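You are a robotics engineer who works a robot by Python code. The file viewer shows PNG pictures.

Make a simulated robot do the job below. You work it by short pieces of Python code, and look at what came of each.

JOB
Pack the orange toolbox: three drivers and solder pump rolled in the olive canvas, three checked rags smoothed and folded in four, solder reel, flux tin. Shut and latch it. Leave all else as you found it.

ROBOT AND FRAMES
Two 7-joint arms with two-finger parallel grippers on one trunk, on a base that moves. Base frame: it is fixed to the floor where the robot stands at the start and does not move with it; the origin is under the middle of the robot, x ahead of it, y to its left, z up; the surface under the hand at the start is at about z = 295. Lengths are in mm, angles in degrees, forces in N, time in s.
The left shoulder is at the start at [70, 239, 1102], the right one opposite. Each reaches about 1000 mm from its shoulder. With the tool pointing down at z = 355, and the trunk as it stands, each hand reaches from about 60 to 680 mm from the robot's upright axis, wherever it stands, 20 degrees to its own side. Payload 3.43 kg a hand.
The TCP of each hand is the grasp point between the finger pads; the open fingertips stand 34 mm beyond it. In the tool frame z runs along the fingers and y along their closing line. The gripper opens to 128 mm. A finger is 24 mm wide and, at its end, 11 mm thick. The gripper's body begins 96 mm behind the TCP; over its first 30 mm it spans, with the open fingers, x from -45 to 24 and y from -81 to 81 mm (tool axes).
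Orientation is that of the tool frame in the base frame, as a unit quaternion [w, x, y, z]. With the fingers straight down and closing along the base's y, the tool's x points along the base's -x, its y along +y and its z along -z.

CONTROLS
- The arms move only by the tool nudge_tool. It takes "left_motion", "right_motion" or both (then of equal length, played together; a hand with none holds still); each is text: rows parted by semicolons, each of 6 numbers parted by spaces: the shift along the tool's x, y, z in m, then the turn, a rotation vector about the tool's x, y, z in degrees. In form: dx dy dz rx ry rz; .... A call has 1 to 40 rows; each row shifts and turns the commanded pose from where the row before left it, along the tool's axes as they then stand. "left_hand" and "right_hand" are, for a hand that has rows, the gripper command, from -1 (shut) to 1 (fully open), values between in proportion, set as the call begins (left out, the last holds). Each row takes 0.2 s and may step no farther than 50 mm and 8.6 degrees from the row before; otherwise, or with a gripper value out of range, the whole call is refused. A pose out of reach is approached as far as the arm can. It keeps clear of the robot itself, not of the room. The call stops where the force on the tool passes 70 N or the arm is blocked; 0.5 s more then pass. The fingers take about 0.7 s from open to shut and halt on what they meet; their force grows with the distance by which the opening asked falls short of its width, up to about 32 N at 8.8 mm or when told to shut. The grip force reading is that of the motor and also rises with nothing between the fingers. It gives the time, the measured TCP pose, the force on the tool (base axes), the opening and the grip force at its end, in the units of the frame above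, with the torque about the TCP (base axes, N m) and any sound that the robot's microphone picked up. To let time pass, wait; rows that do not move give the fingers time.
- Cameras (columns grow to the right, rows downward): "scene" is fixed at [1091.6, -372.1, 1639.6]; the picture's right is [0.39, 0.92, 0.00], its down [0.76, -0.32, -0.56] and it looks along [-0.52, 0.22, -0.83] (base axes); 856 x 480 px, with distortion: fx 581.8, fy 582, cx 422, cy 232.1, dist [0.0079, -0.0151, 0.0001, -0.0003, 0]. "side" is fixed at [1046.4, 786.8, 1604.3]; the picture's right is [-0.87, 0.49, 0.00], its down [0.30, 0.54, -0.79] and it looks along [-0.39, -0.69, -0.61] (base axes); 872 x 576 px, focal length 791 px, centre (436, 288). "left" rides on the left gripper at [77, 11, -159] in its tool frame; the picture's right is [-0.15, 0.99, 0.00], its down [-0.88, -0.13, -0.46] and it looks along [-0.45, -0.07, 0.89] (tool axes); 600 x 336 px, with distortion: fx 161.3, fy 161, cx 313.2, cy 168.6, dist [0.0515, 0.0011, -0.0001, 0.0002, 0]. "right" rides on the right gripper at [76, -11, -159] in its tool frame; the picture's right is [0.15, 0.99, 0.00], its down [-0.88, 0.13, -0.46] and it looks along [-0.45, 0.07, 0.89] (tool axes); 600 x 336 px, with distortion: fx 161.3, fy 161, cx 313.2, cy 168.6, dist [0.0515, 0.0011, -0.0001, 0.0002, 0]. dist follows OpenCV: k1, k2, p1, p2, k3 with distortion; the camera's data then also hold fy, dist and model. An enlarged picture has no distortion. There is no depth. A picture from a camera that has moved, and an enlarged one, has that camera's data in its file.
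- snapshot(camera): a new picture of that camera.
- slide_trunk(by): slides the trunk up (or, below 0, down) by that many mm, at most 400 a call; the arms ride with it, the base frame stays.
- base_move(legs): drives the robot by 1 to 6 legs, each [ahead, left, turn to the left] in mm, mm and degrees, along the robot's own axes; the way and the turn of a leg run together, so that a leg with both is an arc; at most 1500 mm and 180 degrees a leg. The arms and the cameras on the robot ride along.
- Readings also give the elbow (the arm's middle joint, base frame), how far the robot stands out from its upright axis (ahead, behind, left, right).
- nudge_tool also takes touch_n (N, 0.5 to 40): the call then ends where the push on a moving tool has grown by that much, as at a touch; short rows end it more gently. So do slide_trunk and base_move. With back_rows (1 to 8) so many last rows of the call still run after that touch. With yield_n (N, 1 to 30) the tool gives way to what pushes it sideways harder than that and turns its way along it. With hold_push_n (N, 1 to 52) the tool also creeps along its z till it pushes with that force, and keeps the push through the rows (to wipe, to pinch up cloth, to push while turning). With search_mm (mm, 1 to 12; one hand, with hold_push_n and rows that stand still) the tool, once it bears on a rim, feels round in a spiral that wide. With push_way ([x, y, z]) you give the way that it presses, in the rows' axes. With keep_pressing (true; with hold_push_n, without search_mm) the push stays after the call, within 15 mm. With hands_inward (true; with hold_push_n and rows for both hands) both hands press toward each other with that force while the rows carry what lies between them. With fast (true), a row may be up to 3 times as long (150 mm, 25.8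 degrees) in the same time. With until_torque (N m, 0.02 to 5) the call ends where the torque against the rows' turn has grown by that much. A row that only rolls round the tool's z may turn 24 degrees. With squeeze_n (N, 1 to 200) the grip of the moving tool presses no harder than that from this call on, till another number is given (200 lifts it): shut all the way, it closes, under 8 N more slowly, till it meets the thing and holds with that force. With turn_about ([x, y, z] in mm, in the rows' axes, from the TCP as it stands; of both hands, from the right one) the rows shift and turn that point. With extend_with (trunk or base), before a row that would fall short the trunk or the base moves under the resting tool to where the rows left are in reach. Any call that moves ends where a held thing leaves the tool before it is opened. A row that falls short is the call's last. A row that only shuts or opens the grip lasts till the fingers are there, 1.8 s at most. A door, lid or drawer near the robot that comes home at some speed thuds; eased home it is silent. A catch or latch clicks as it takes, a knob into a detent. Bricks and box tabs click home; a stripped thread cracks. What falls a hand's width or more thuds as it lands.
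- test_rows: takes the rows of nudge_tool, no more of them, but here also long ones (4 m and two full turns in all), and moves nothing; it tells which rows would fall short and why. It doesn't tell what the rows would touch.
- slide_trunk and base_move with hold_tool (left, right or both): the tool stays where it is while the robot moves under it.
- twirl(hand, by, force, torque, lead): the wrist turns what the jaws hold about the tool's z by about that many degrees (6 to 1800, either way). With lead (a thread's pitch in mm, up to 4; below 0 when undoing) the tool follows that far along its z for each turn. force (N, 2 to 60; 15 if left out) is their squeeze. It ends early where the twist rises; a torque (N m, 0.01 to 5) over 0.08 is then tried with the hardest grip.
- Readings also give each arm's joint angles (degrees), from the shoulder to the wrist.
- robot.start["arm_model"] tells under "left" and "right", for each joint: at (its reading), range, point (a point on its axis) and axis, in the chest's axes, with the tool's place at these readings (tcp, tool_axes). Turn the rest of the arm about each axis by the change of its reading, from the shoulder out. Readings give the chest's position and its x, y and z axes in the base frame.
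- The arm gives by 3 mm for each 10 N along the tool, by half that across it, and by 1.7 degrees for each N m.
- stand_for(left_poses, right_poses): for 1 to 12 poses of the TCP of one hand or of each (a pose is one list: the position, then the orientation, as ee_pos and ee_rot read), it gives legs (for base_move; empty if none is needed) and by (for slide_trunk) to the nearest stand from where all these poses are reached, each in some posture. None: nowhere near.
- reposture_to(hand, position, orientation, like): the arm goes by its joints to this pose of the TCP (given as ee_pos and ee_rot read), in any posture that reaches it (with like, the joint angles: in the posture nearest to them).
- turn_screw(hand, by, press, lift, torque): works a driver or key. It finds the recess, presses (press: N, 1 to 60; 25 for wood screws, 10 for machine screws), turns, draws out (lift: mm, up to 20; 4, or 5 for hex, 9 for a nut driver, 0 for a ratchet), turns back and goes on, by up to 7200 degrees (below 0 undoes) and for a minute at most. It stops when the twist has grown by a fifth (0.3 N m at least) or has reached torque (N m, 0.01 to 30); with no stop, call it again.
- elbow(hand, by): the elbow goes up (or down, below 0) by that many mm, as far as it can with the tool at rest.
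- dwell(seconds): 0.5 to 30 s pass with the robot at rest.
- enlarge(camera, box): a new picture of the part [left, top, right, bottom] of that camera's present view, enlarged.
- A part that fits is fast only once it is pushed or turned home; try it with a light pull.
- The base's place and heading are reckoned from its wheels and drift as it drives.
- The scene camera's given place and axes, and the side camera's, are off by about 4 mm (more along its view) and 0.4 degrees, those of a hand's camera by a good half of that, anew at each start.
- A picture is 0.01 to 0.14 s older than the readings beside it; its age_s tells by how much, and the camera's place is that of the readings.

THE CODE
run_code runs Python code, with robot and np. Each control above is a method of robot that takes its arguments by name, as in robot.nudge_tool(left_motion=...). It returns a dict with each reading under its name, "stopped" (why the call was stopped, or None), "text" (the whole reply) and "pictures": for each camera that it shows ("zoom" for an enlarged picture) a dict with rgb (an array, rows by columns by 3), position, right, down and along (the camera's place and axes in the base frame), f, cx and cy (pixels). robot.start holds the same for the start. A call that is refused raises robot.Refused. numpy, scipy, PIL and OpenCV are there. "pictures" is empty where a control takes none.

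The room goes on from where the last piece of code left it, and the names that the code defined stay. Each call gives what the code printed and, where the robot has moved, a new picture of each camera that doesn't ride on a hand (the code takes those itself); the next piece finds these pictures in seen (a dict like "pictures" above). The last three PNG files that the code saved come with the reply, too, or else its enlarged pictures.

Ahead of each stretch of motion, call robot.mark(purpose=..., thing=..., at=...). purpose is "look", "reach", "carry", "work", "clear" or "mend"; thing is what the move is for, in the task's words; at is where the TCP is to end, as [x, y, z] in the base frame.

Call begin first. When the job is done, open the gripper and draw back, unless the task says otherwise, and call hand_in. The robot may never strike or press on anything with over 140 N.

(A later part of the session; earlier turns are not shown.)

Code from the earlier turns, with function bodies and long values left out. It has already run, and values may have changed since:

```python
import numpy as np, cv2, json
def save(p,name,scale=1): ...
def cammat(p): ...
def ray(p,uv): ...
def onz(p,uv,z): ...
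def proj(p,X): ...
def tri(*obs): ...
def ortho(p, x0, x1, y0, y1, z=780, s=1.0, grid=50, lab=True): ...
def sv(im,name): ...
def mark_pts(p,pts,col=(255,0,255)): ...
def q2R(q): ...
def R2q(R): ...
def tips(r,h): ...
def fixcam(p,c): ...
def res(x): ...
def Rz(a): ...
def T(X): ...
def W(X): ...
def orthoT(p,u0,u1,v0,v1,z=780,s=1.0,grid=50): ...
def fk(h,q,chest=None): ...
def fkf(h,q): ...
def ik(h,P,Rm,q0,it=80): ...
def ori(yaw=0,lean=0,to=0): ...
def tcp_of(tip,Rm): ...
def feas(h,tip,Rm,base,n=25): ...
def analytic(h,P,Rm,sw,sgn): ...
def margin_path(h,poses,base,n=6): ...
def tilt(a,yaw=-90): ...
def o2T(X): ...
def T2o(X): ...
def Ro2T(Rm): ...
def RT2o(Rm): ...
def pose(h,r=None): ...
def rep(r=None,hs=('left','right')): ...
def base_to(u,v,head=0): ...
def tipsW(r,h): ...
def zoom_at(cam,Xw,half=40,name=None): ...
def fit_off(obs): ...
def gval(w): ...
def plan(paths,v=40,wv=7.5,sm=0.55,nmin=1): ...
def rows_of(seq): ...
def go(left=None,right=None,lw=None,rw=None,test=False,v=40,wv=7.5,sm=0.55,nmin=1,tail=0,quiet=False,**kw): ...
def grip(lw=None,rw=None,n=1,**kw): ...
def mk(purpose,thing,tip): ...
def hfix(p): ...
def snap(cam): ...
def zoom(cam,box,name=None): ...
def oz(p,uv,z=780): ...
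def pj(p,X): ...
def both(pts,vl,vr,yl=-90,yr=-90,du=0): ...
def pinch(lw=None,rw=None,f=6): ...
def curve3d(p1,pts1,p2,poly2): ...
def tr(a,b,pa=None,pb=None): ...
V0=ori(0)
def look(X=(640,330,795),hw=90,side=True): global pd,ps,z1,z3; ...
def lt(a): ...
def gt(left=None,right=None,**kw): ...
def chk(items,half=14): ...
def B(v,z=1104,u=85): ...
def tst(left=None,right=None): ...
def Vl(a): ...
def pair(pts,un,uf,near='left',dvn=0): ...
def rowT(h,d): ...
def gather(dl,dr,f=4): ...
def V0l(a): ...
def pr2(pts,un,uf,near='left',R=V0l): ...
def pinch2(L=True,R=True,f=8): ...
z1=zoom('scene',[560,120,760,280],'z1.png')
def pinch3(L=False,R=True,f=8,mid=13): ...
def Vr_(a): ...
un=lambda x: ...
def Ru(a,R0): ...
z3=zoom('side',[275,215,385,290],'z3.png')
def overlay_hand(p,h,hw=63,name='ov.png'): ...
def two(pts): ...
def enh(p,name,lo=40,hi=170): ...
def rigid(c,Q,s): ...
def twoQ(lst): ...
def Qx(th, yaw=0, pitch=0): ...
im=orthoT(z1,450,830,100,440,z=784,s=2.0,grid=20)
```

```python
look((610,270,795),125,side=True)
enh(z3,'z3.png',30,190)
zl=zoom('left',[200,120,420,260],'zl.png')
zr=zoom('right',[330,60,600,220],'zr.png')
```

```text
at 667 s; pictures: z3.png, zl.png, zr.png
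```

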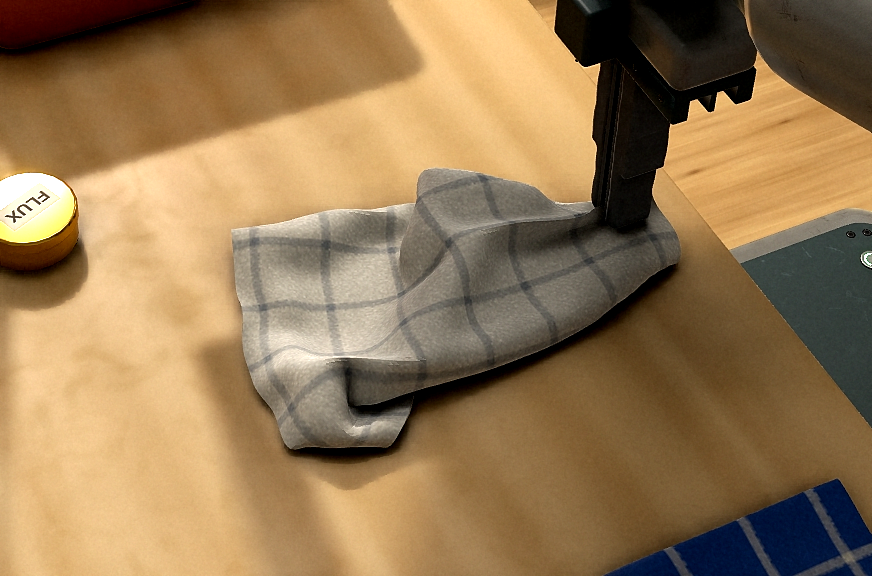

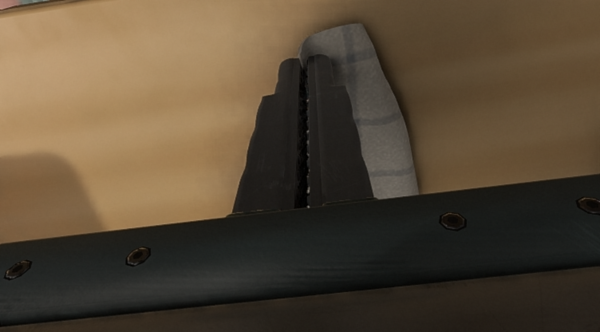

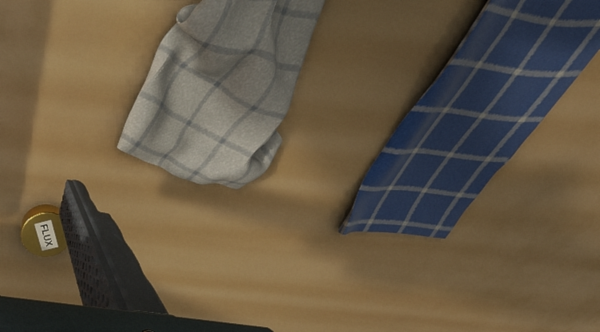

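```python
look((690,250,790),70,side=True)
enh(z3,'z3.png',30,200); enh(z1,'z1.png',0,190)
zr=zoom('right',[365,85,475,160],'zr.png')
```

```text
at 667 s; pictures: z3.png, z1.png, zr.png
```

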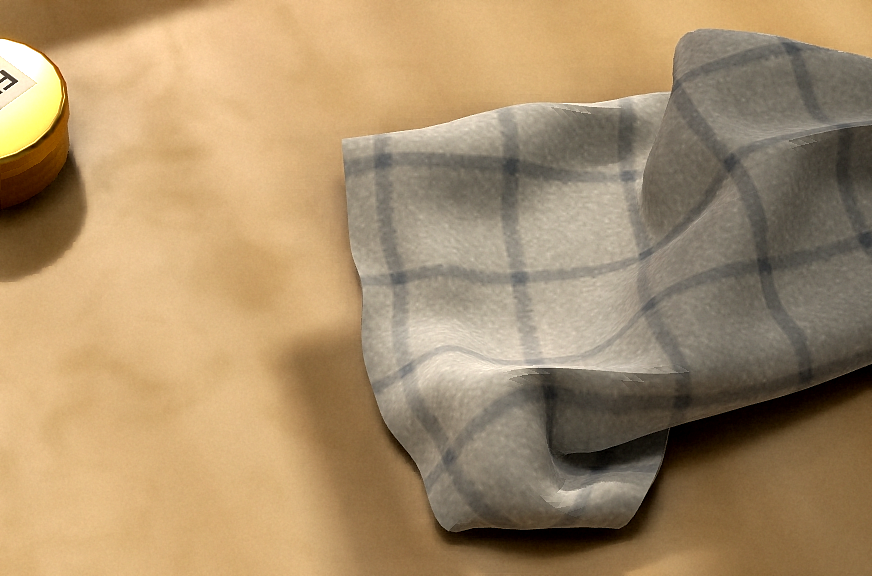

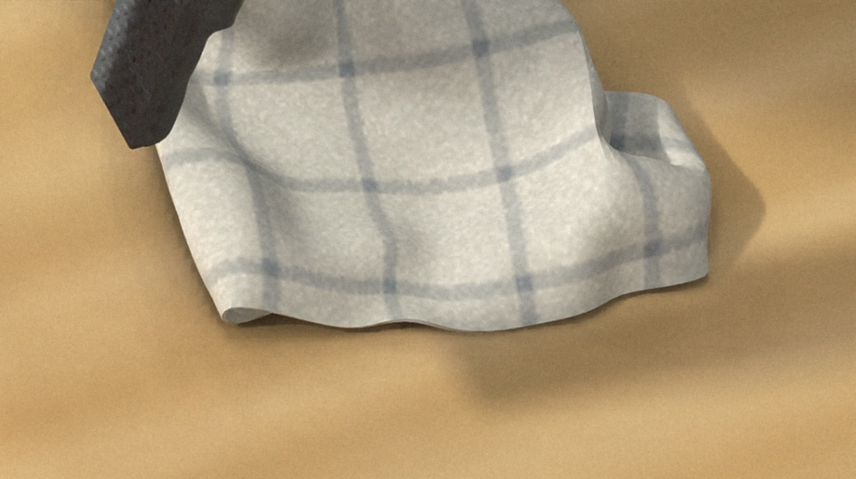

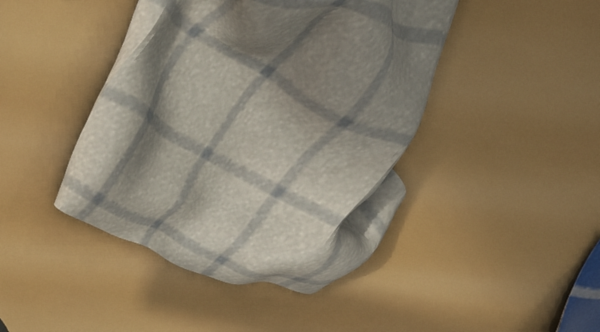

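```python
for n,a,b in [('fold',(224,312),(343,139)),('s-1',(275,313),(346,168)),('mid',(396,320),(361,281)),('s+1',(530,327),(374,390)),('mid x1',(390,285),(399,278)),('mid x2',(370,186),(519,277)),('s-1 x1',(268,267),(383,160)),('s+1 x1',(525,284),(405,371))]:
    print(n,tr(a,b,z1,z3))
for a in [(228,322),(250,320),(270,316)]: print(np.round(oz(z1,a,783),1))
print(np.round(oz(z1,(350,327),785),1),np.round(oz(z1,(470,331),784),1))
```

```text
fold (array([694.1, 183.2, 791. ]), array([0.5, 0.5]))
s-1 (array([698.8, 196.1, 792.3]), array([1., 1.]))
mid (array([707.8, 232.1, 783.6]), array([0.1, 0.1]))
s+1 (array([719.2, 269.2, 780.1]), array([0.5, 0.5]))
mid x1 (array([697. , 235.9, 784.1]), array([0.1, 0.1]))
mid x2 (array([663.1, 248.2, 781.8]), array([0.3, 0.3]))
s-1 x1 (array([687. , 199.6, 795.3]), array([0., 0.]))
s+1 x1 (array([709.5, 271.1, 786.6]), array([0., 0.]))
[694.  186.9 783. ]
[695.3 193.1 783. ]
[695.8 199.1 783. ]
[706.8 217.9 785. ] [717.7 250.  784. ]
at 667 s; pictures: none, as the robot has not moved
```

```python
RE=ori(-17,12,-17)
mk('mend','white checked rag',(695,236,786))
gt(right=[((705,200,860),ori(-12,8,-17),40),((697,235.5,812),RE,25),((695.5,236,789),RE,10)],rw=46,tail=1)
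look((690,240,790),60,side=True)
enh(z3,'z3.png',30,200); enh(z1,'z1.png',0,190)
zr=zoom('right',[250,110,380,210],'zr.png')
```

```text
["right joints allow a turn about the tool's z of: [290.0, -70.0]"]
t 669.4 stopped None
  right tip [694.5 236.4 789.7] z [-0.2, 0.06, -0.98] w 46.2 gf 0.1 F [-1.5  2.8 -0.2] q [90, 8, -98, 75, -76, 84, -97] elb [ 586.  -77. 1099.]
at 669 s; pictures: scene, side, z3.png, z1.png, zr.png
```

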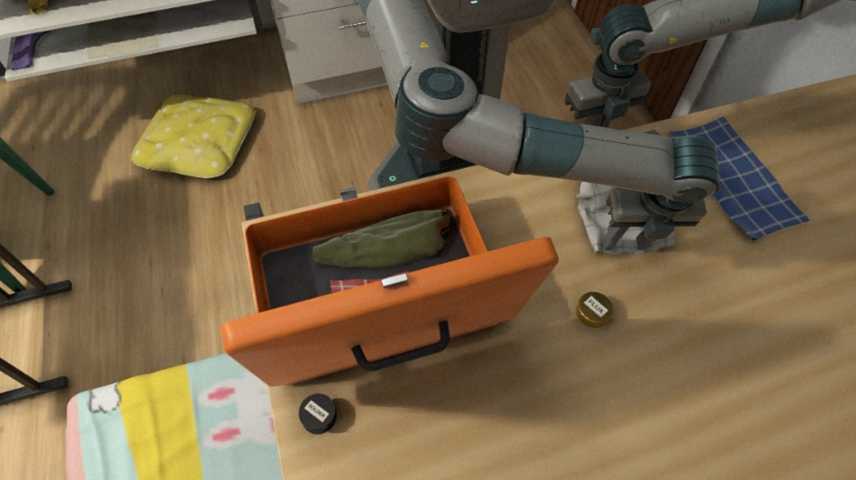

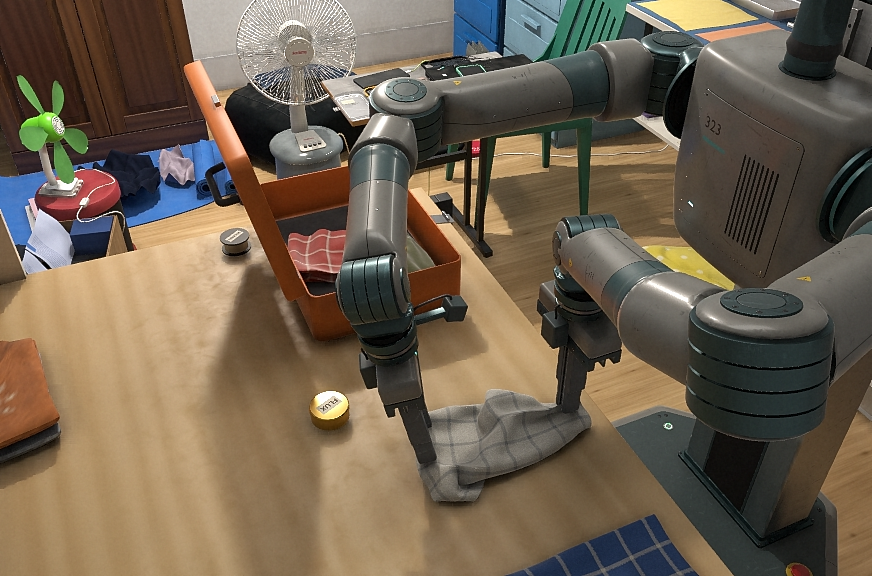

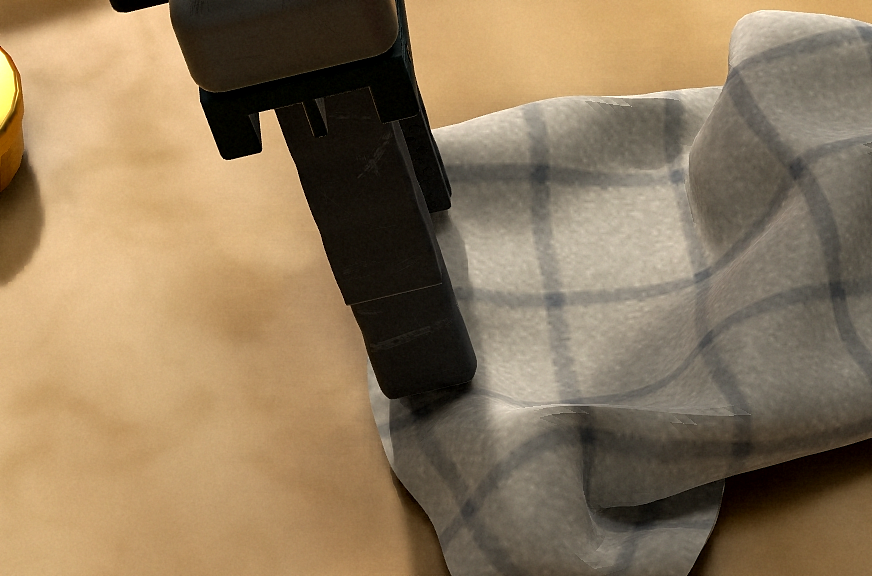

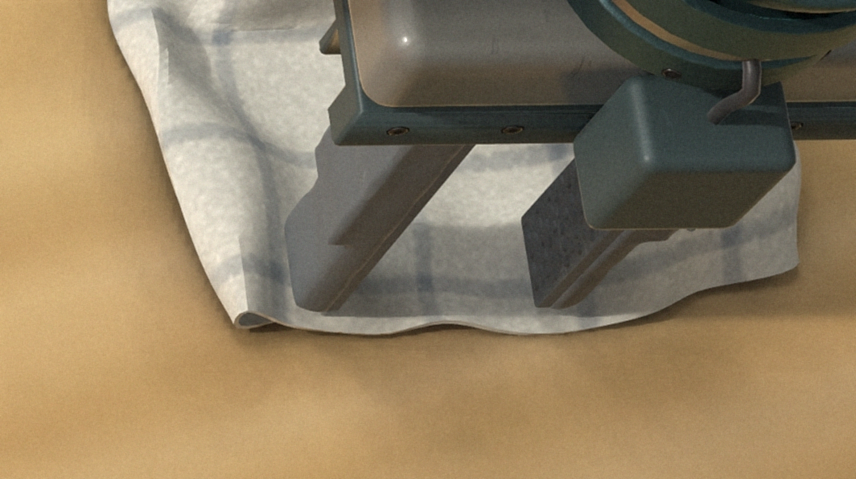

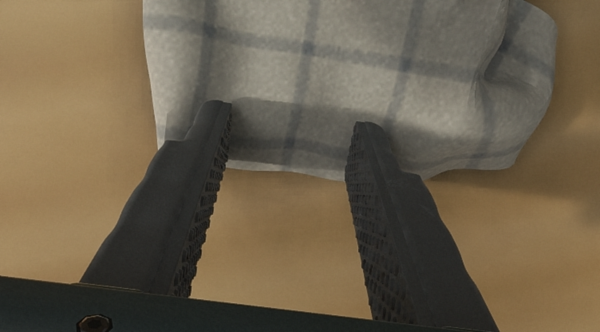

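```python
go(right=[((697.5,235.5,786),RE,10)],quiet=True)
pinch3(L=False,R=True,f=7,mid=13)
look((690,240,790),60,side=True)
enh(z3,'z3.png',30,200); enh(z1,'z1.png',0,190)
zr=zoom('right',[250,110,380,210],'zr.png')
```

```text
["right joints allow a turn about the tool's z of: [290.0, -70.0]"]
t 671.3 stopped None
  right tip [697.4 235.4 783.9] z [-0.2, 0.06, -0.98] w 46.0 gf 0.0 F [-0.1  1.8  7.4] q [89, 8, -98, 75, -77, 83, -97] elb [ 586.  -77. 1096.]
["right joints allow a turn about the tool's z of: [290.0, -70.0]"]
t 672.2 stopped None
  right tip [697.3 235.6 783.8] z [-0.2, 0.06, -0.98] w 12.8 gf 0.7 F [-0.7  0.9  7.5] q [89, 8, -98, 74, -77, 84, -97] elb [ 586.  -75. 1096.]
["right joints allow a turn about the tool's z of: [290.0, -70.0]"]
t 673.2 stopped None
  right tip [697.  235.2 784.1] z [-0.2, 0.06, -0.98] w 2.3 gf 31.8 F [-0.8  1.4  2.7] q [89, 8, -98, 74, -76, 84, -97] elb [ 586.  -75. 1096.]
at 673 s; pictures: scene, side, z3.png, z1.png, zr.png
```

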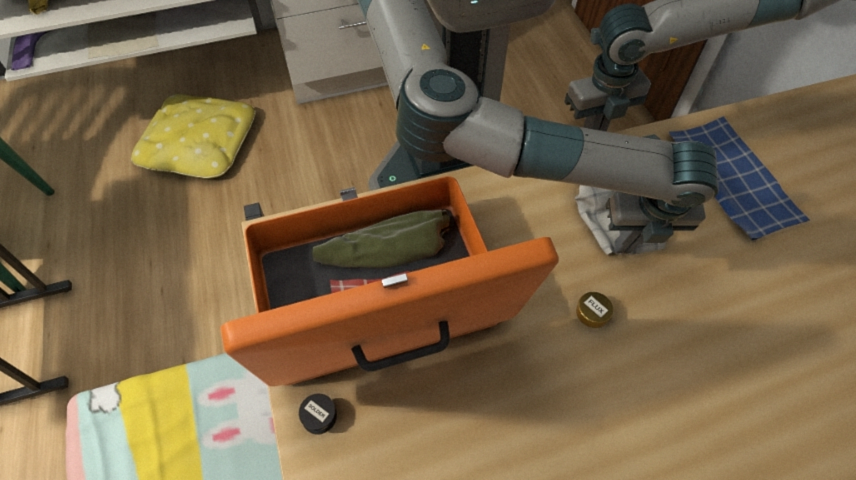

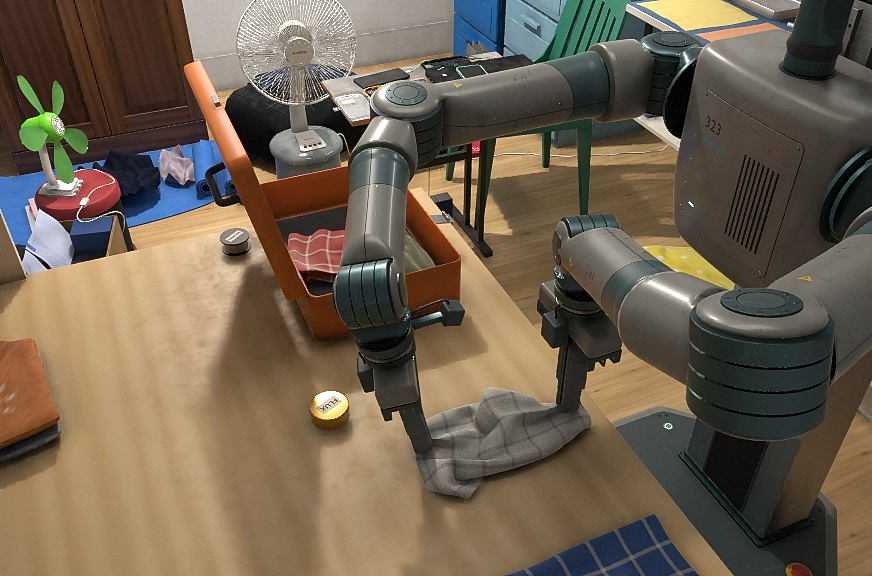

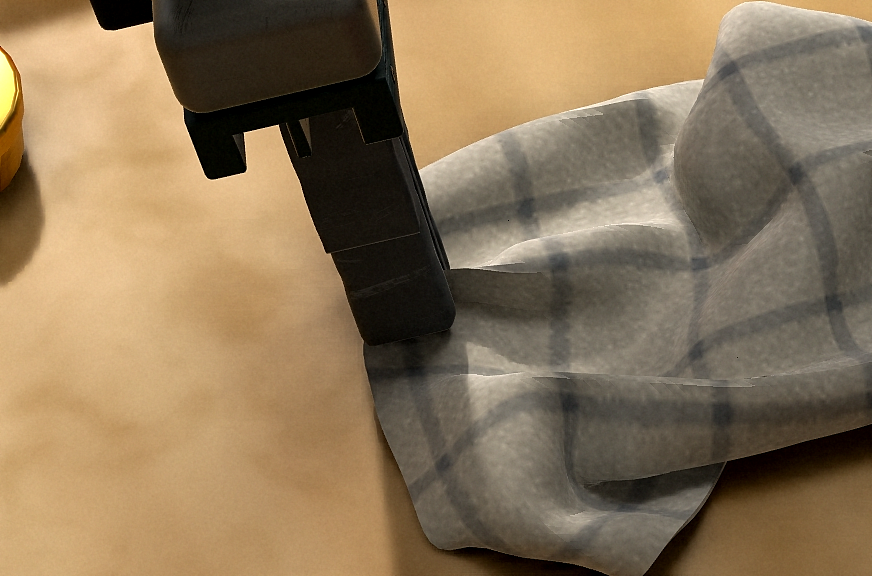

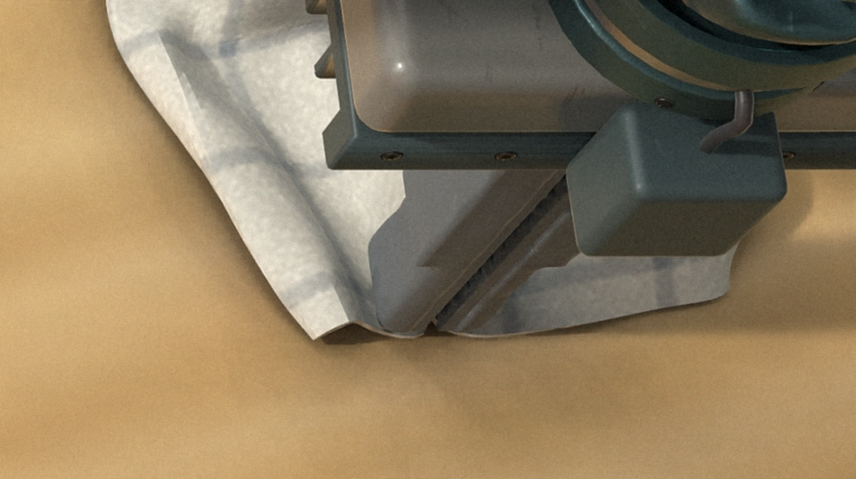

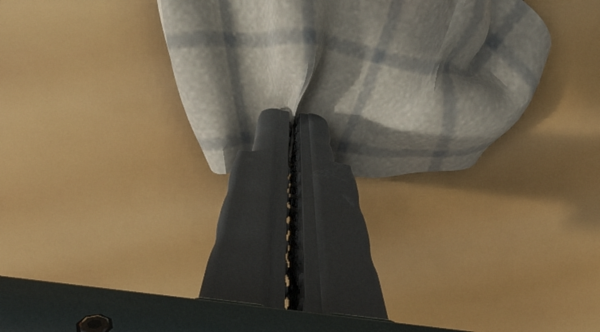

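```python
LE=ori(0,10,180); RE0=ori(0,12,0)
mk('mend','white checked rag',(722,345,950))
gt(left=[((497,270,850),ori(0,5,180),20),((500,310,915),LE,22),((500,345,950),LE,22)],
   right=[((706,250,845),ori(-10,12,-10),20),((718,305,915),RE0,22),((723,345,950),RE0,22)],tail=3)
look((610,345,890),170,side=True)
enh(z3,'z3.png',20,200); enh(z1,'z1.png',0,190)
```

```text
["left joints allow a turn about the tool's z of: [270.0, -70.0]", "right joints allow a turn about the tool's z of: [310.0, -50.0]"]
t 677.1 stopped None
  left tip [500.  344.9 949.5] z [0.17, -0.0, -0.99] w 2.3 gf 31.6 F [-0.9 -3.2 -0.5] q [121, 39, -101, 141, 102, -79, 99] elb [ 458.  675. 1278.]
  right tip [722.8 344.8 949.6] z [-0.21, 0.01, -0.98] w 2.3 gf 32.1 F [-1.1  1.9 -0.7] q [101, -14, -91, 41, -71, 102, -123] elb [ 557.   84. 1179.]
at 678 s; pictures: scene, side, z3.png, z1.png
```

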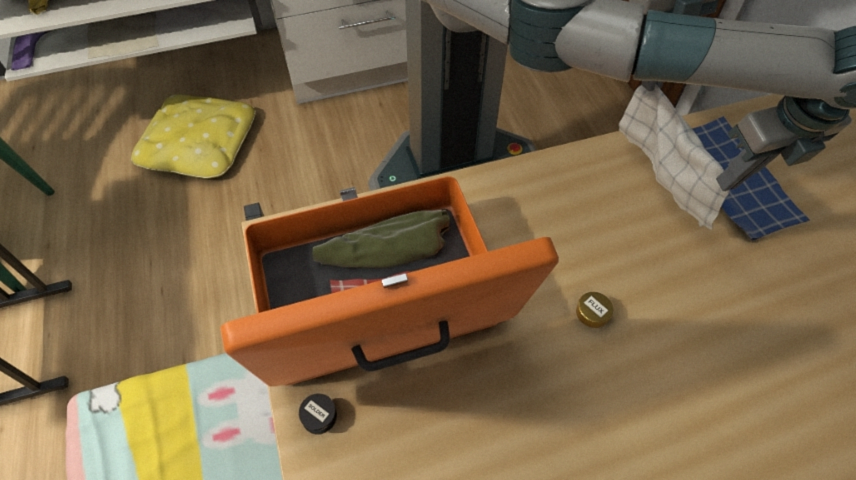

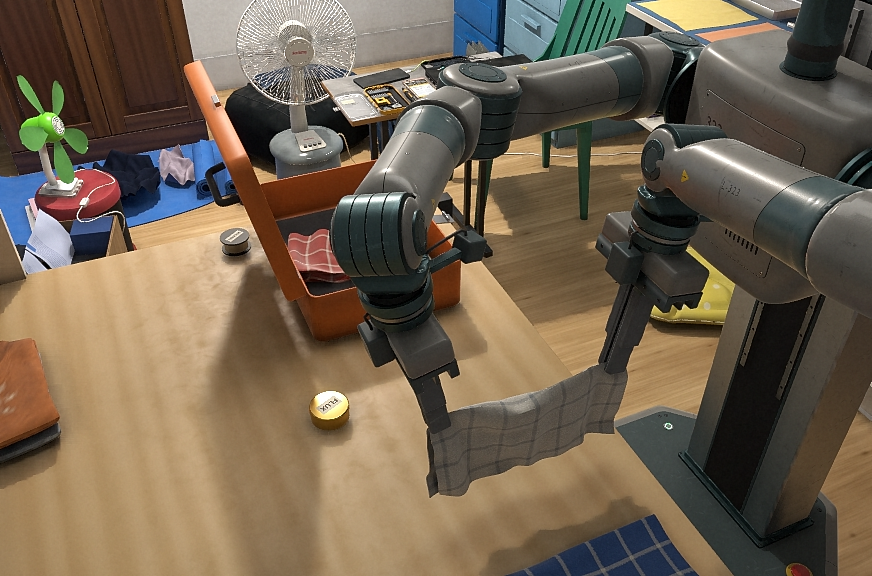

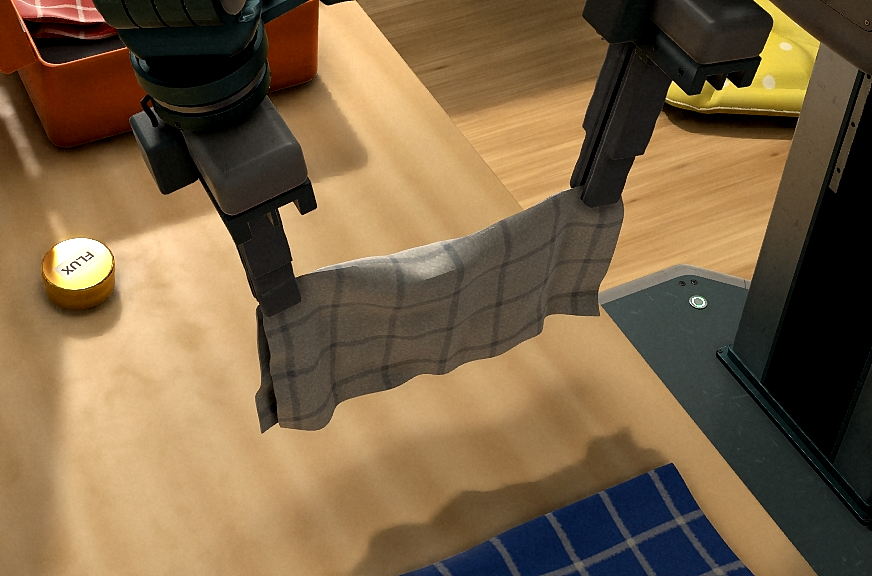

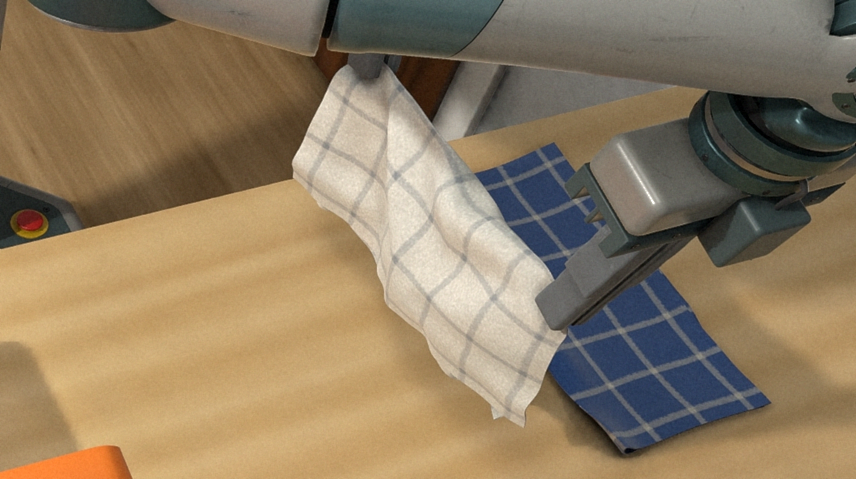

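```python
def pair(v,z,a,s,uL=497,uR=726):
    return ((uL,v,z),Qx(-a)@LE,s),((uR,v,z),Qx(-a)@RE0,s)
P=[pair(348,915,0,18),pair(340,896,4,14),pair(290,845,16,16),pair(238,799,26,16),pair(228,796,26,10)]
mk('mend','white checked rag',(726,228,796))
gt(left=[p[0] for p in P],right=[p[1] for p in P],tail=1)
look((610,290,800),170,side=True)
enh(z3,'z3.png',20,200); enh(z1,'z1.png',0,190)
```

```text
["left joints allow a turn about the tool's z of: [290.0, -50.0]", "right joints allow a turn about the tool's z of: [330.0, -40.0]"]
t 682.7 stopped None
  left tip [497.5 228.1 796.8] z [0.18, 0.43, -0.88] w 2.3 gf 31.7 F [-1.1 -3.4  1.1] q [105, -3, -115, 122, 94, -88, 118] elb [ 569.  379. 1202.]
  right tip [726.  226.8 797.2] z [-0.21, 0.42, -0.88] w 2.3 gf 31.8 F [-1.6  2.7 -0.1] q [82, 18, -87, 76, -73, 75, -129] elb [ 571. -154. 1049.]
at 683 s; pictures: scene, side, z3.png, z1.png
```

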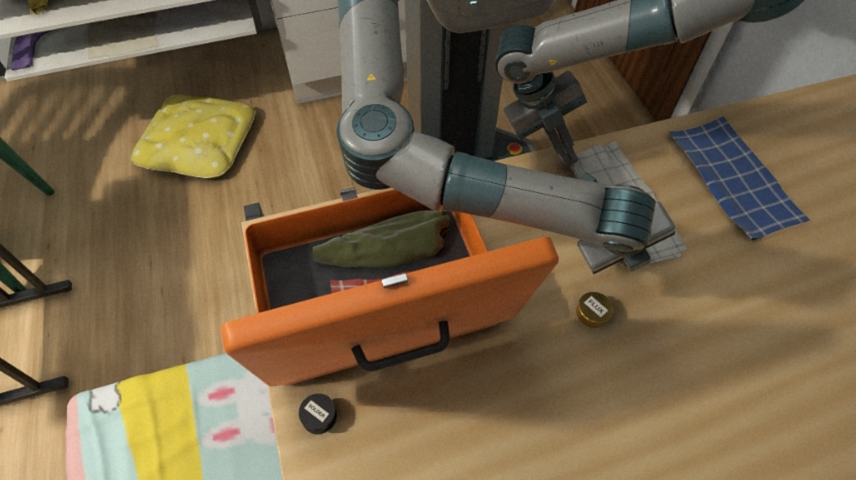

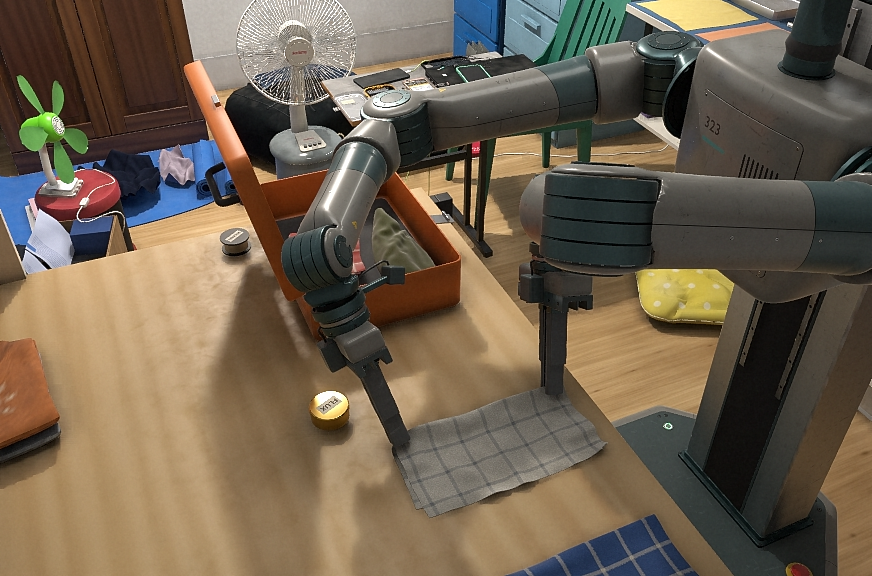

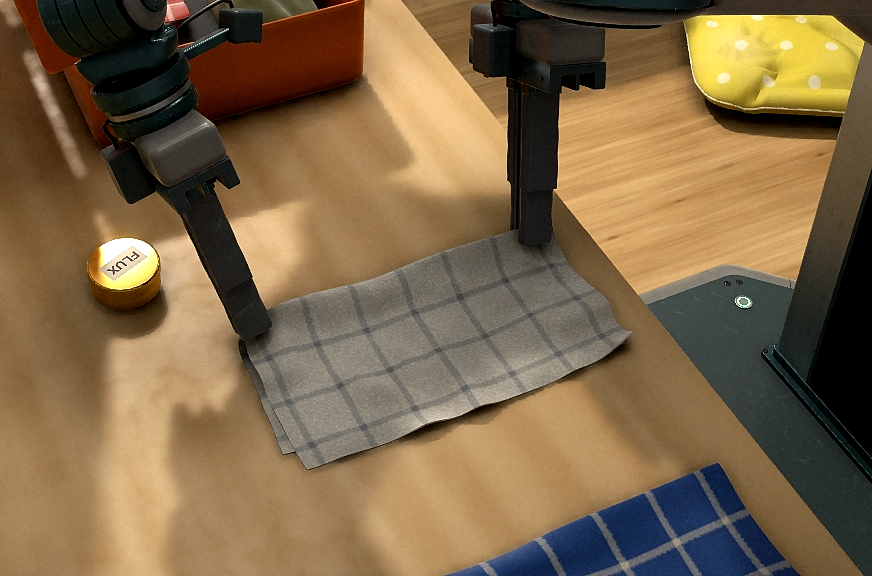

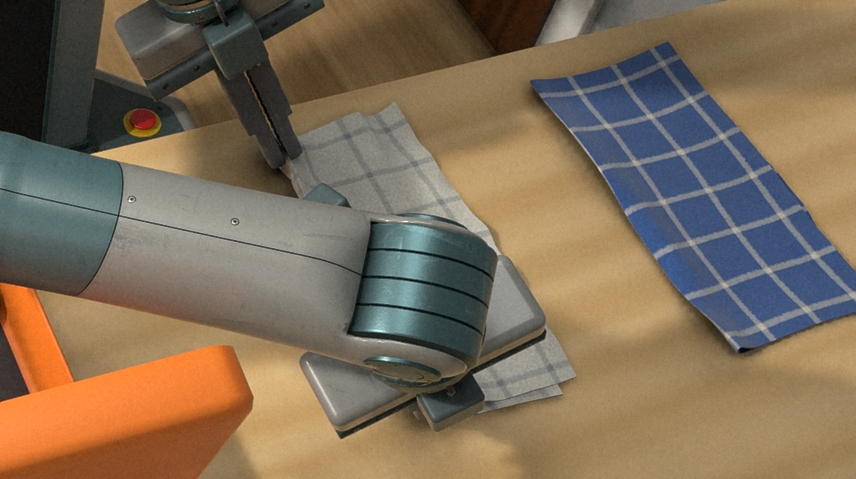

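```python
mk('clear','white checked rag',(612,225,870))
grip(lw=16,rw=16,n=1)
VL=ori(-90,5,90); VR=ori(-90,23,270)
gt(left=[((493,208,830),Qx(-24)@LE,20),((540,290,885),ori(-45,8,135),40),((610,335,875),VL,40)],
   right=[((731,208,830),Qx(-24)@RE0,20),((690,180,885),ori(-45,24,-60),40),((610,225,875),VR,40)])
look((610,290,785),170,side=True)
im=orthoT(z1,450,790,170,400,z=783,s=2.4,grid=20); sv(im,'o1.png')
im=orthoT(z3,450,790,170,400,z=783,s=2.4,grid=20); sv(im,'o2.png')
zr=zoom('right',[190,30,440,200],'zr.png')
```

```text
["left joints allow a turn about the tool's z of: [290.0, -50.0]", "right joints allow a turn about the tool's z of: [330.0, -40.0]"]
t 683.3 stopped None
  left tip [497.6 227.9 796. ] z [0.18, 0.43, -0.88] w 16.4 gf 0.1 F [-1.2 -3.   1.4] q [105, -3, -115, 122, 94, -88, 118] elb [ 570.  379. 1201.]
  right tip [726.2 226.7 797.2] z [-0.21, 0.42, -0.88] w 16.4 gf 0.1 F [-2.1  2.2 -0.4] q [82, 18, -87, 76, -73, 75, -129] elb [ 570. -153. 1049.]
["left joints allow a turn about the tool's z of: [160.0, -190.0]", "right joints allow a turn about the tool's z of: [230.0, -160.0]"]
t 688.0 stopped None
  left tip [608.6 335.6 875. ] z [-0.0, -0.09, -1.0] w 16.4 gf 0.0 F [ 0.5 -0.8 -0.5] q [105, 40, -102, 118, 100, -77, -14] elb [ 493.  677. 1186.]
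  right tip [610.1 224.3 873.8] z [0.0, 0.39, -0.92] w 16.4 gf 0.0 F [-1.   1.5  0. ] q [100, 26, -99, 114, -82, 59, -4] elb [ 551. -212. 1168.]
at 688 s; pictures: scene, side, o1.png, o2.png, zr.png
```

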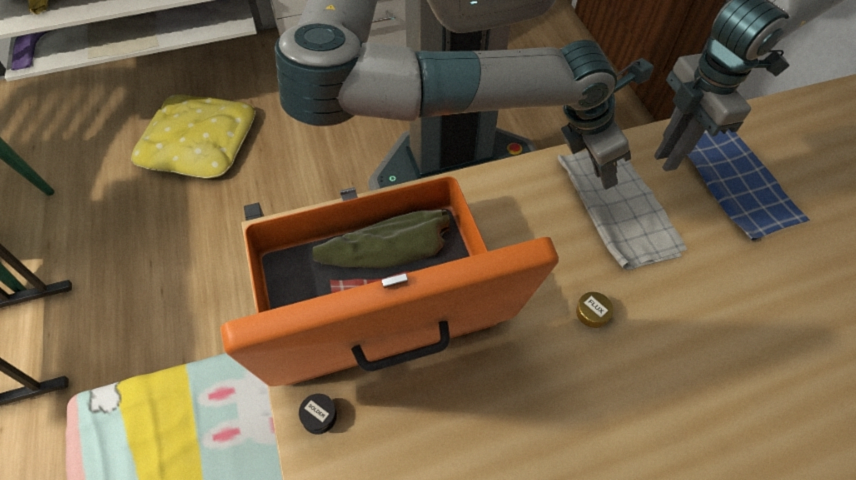

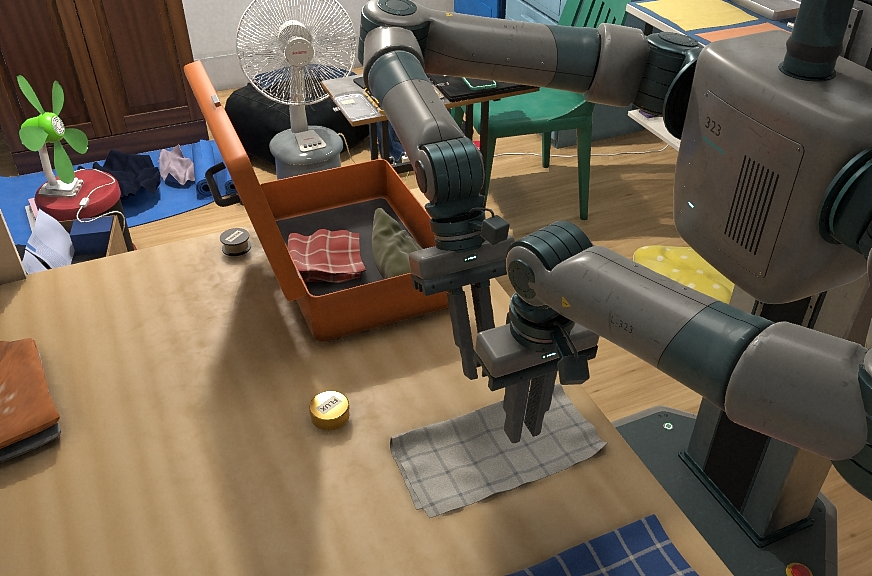

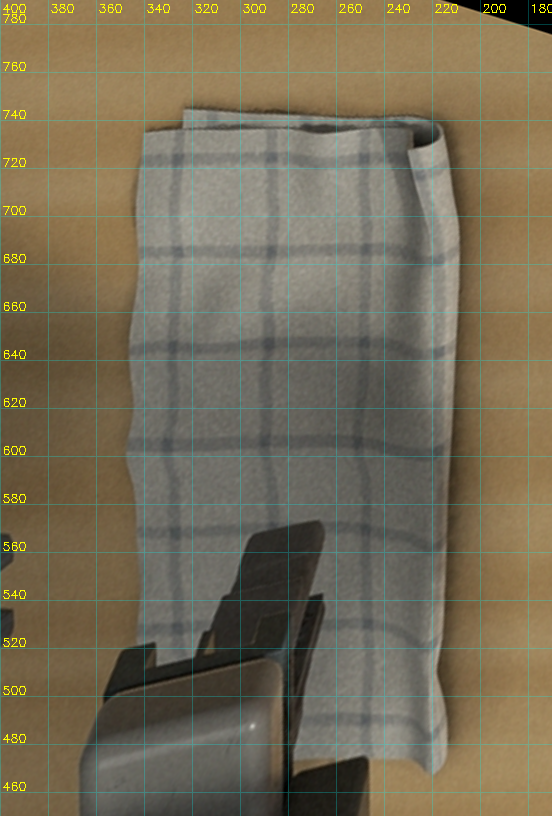

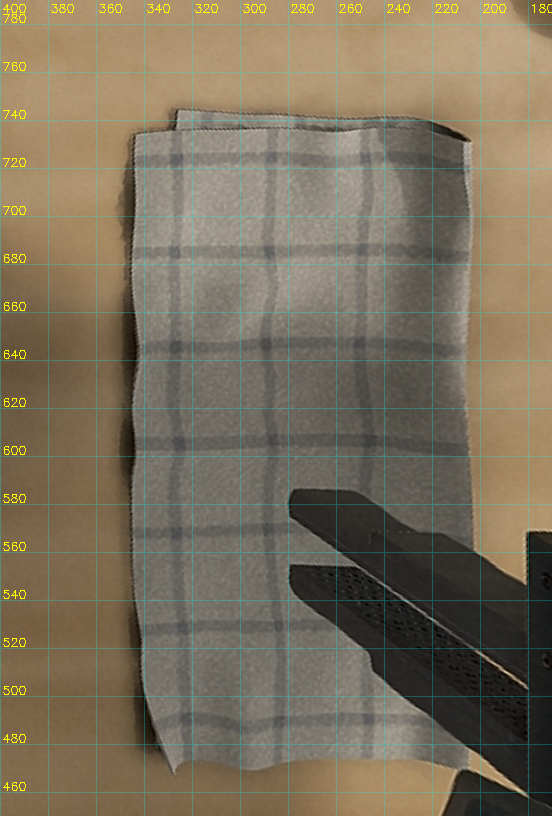

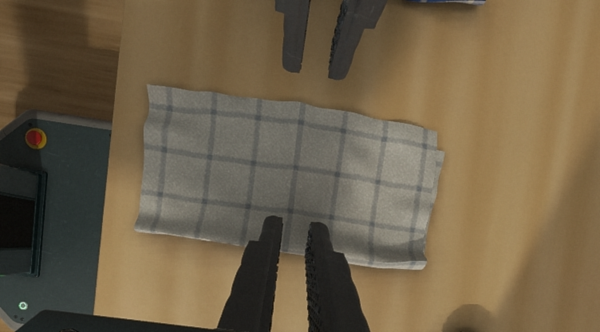

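```python
VL=ori(-90,1,90); VR=ori(-90,27,270)
mk('reach','white checked rag',(608,229,790))
gt(left=[((608,314,820),VL,30),((608,312,786),VL,12)],
   right=[((608,226,824),VR,30),((608,228,791),VR,12)],lw=68,rw=68)
look((608,275,800),110,side=True)
```

```text
["left joints allow a turn about the tool's z of: [160.0, -180.0]", "right joints allow a turn about the tool's z of: [170.0, -160.0]"]
t 689.8 stopped None
  left tip [608.6 311.6 785.6] z [-0.0, -0.02, -1.0] w 67.8 gf 0.0 F [ 0.5 -0.4  0.4] q [98, 33, -108, 116, 90, -74, -8] elb [ 528.  634. 1145.]
  right tip [608.3 228.5 791.8] z [0.0, 0.46, -0.89] w 68.0 gf 0.1 F [-1.8  2.1  0.2] q [91, 28, -103, 114, -93, 51, -4] elb [ 552. -222. 1106.]
at 690 s; pictures: scene, side, z1.png, z3.png
```

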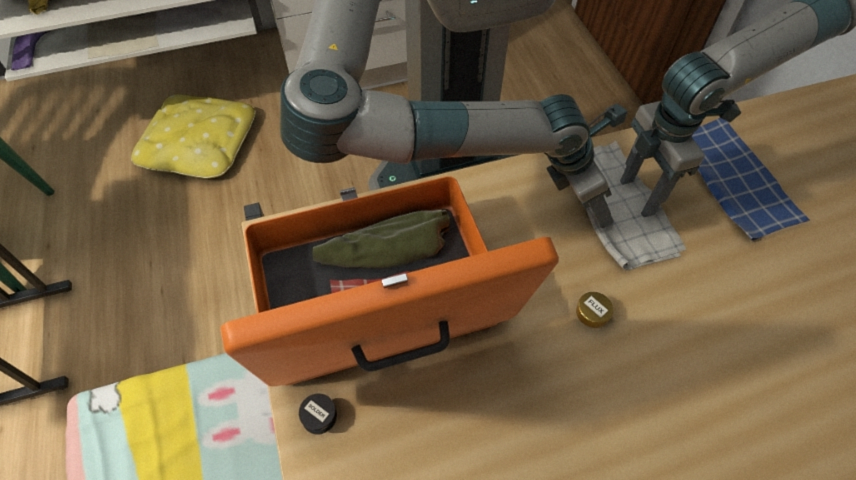

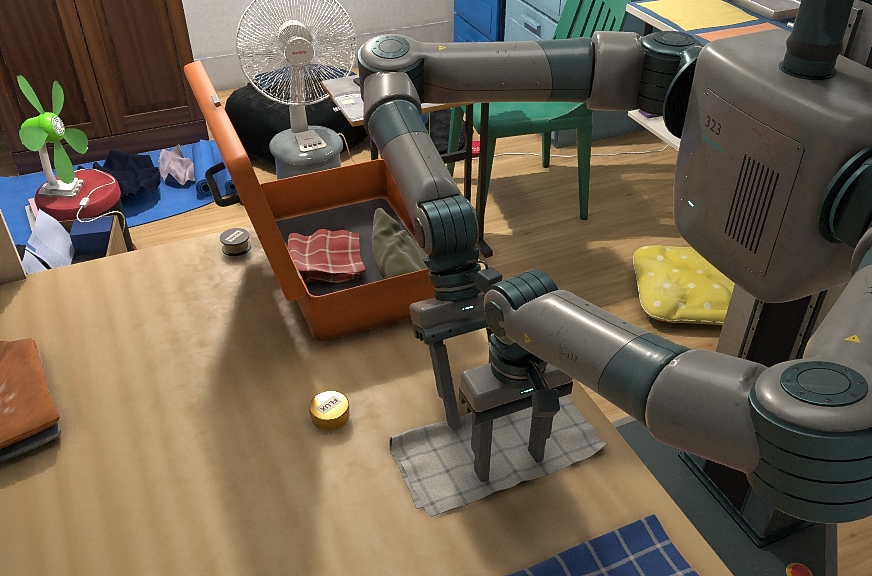

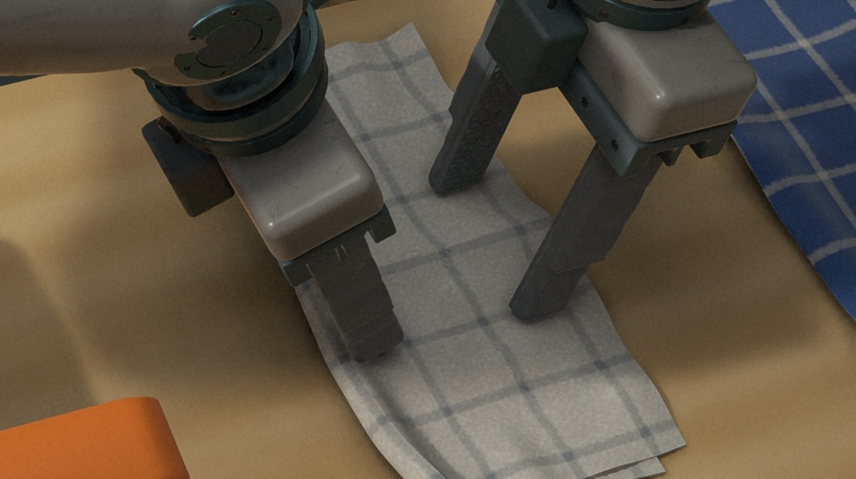

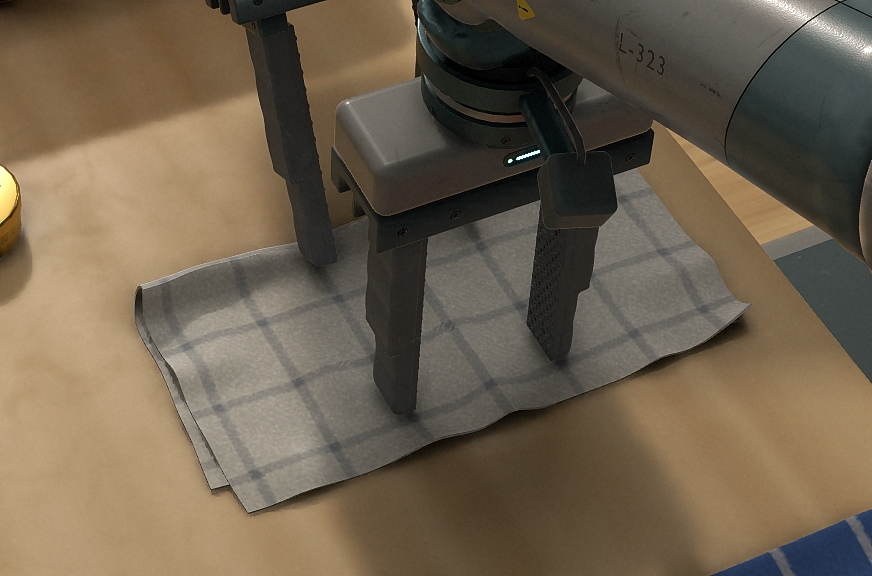

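```python
mk('work','white checked rag',(608,229,788))
pinch3(L=True,R=True,f=9,mid=14)
look((608,275,800),110,side=True)
zl=zoom('left',[250,100,380,210],'zl.png')
```

```text
t 690.8 stopped None
  left tip [608.4 311.6 782.5] z [-0.0, -0.02, -1.0] w 67.8 gf 0.0 F [ 0.9 -0.1  6.6] q [97, 33, -108, 116, 90, -74, -8] elb [ 529.  634. 1142.]
  right tip [607.7 231.5 787.7] z [-0.0, 0.46, -0.89] w 68.0 gf 0.1 F [-1.5  1.   6.1] q [91, 27, -103, 113, -93, 51, -4] elb [ 554. -218. 1103.]
["left joints allow a turn about the tool's z of: [160.0, -180.0]", "right joints allow a turn about the tool's z of: [180.0, -160.0]"]
t 692.5 stopped None
  left tip [608.5 311.1 782.6] z [0.0, -0.01, -1.0] w 13.4 gf 1.7 F [ 1.8 -0.   8.1] q [97, 32, -108, 116, 89, -74, -8] elb [ 529.  632. 1142.]
  right tip [608.2 233.2 787.1] z [-0.0, 0.46, -0.89] w 13.9 gf 2.9 F [-2.5  1.  11.3] q [90, 27, -103, 113, -93, 50, -4] elb [ 553. -217. 1101.]
["left joints allow a turn about the tool's z of: [160.0, -180.0]", "right joints allow a turn about the tool's z of: [180.0, -160.0]"]
t 698.2 stopped None
  left tip [608.2 311.6 783.8] z [0.0, -0.02, -1.0] w 4.2 gf 31.4 F [ 0.8 -1.6  2.7] q [97, 33, -108, 116, 90, -74, -8] elb [ 529.  634. 1143.]
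  right tip [608.1 232.2 787.3] z [-0.0, 0.46, -0.89] w 4.6 gf 4.9 F [-2.   3.6  4.3] q [91, 27, -103, 113, -93, 51, -4] elb [ 554. -218. 1101.]
at 698 s; pictures: scene, side, z1.png, z3.png, zl.png
```

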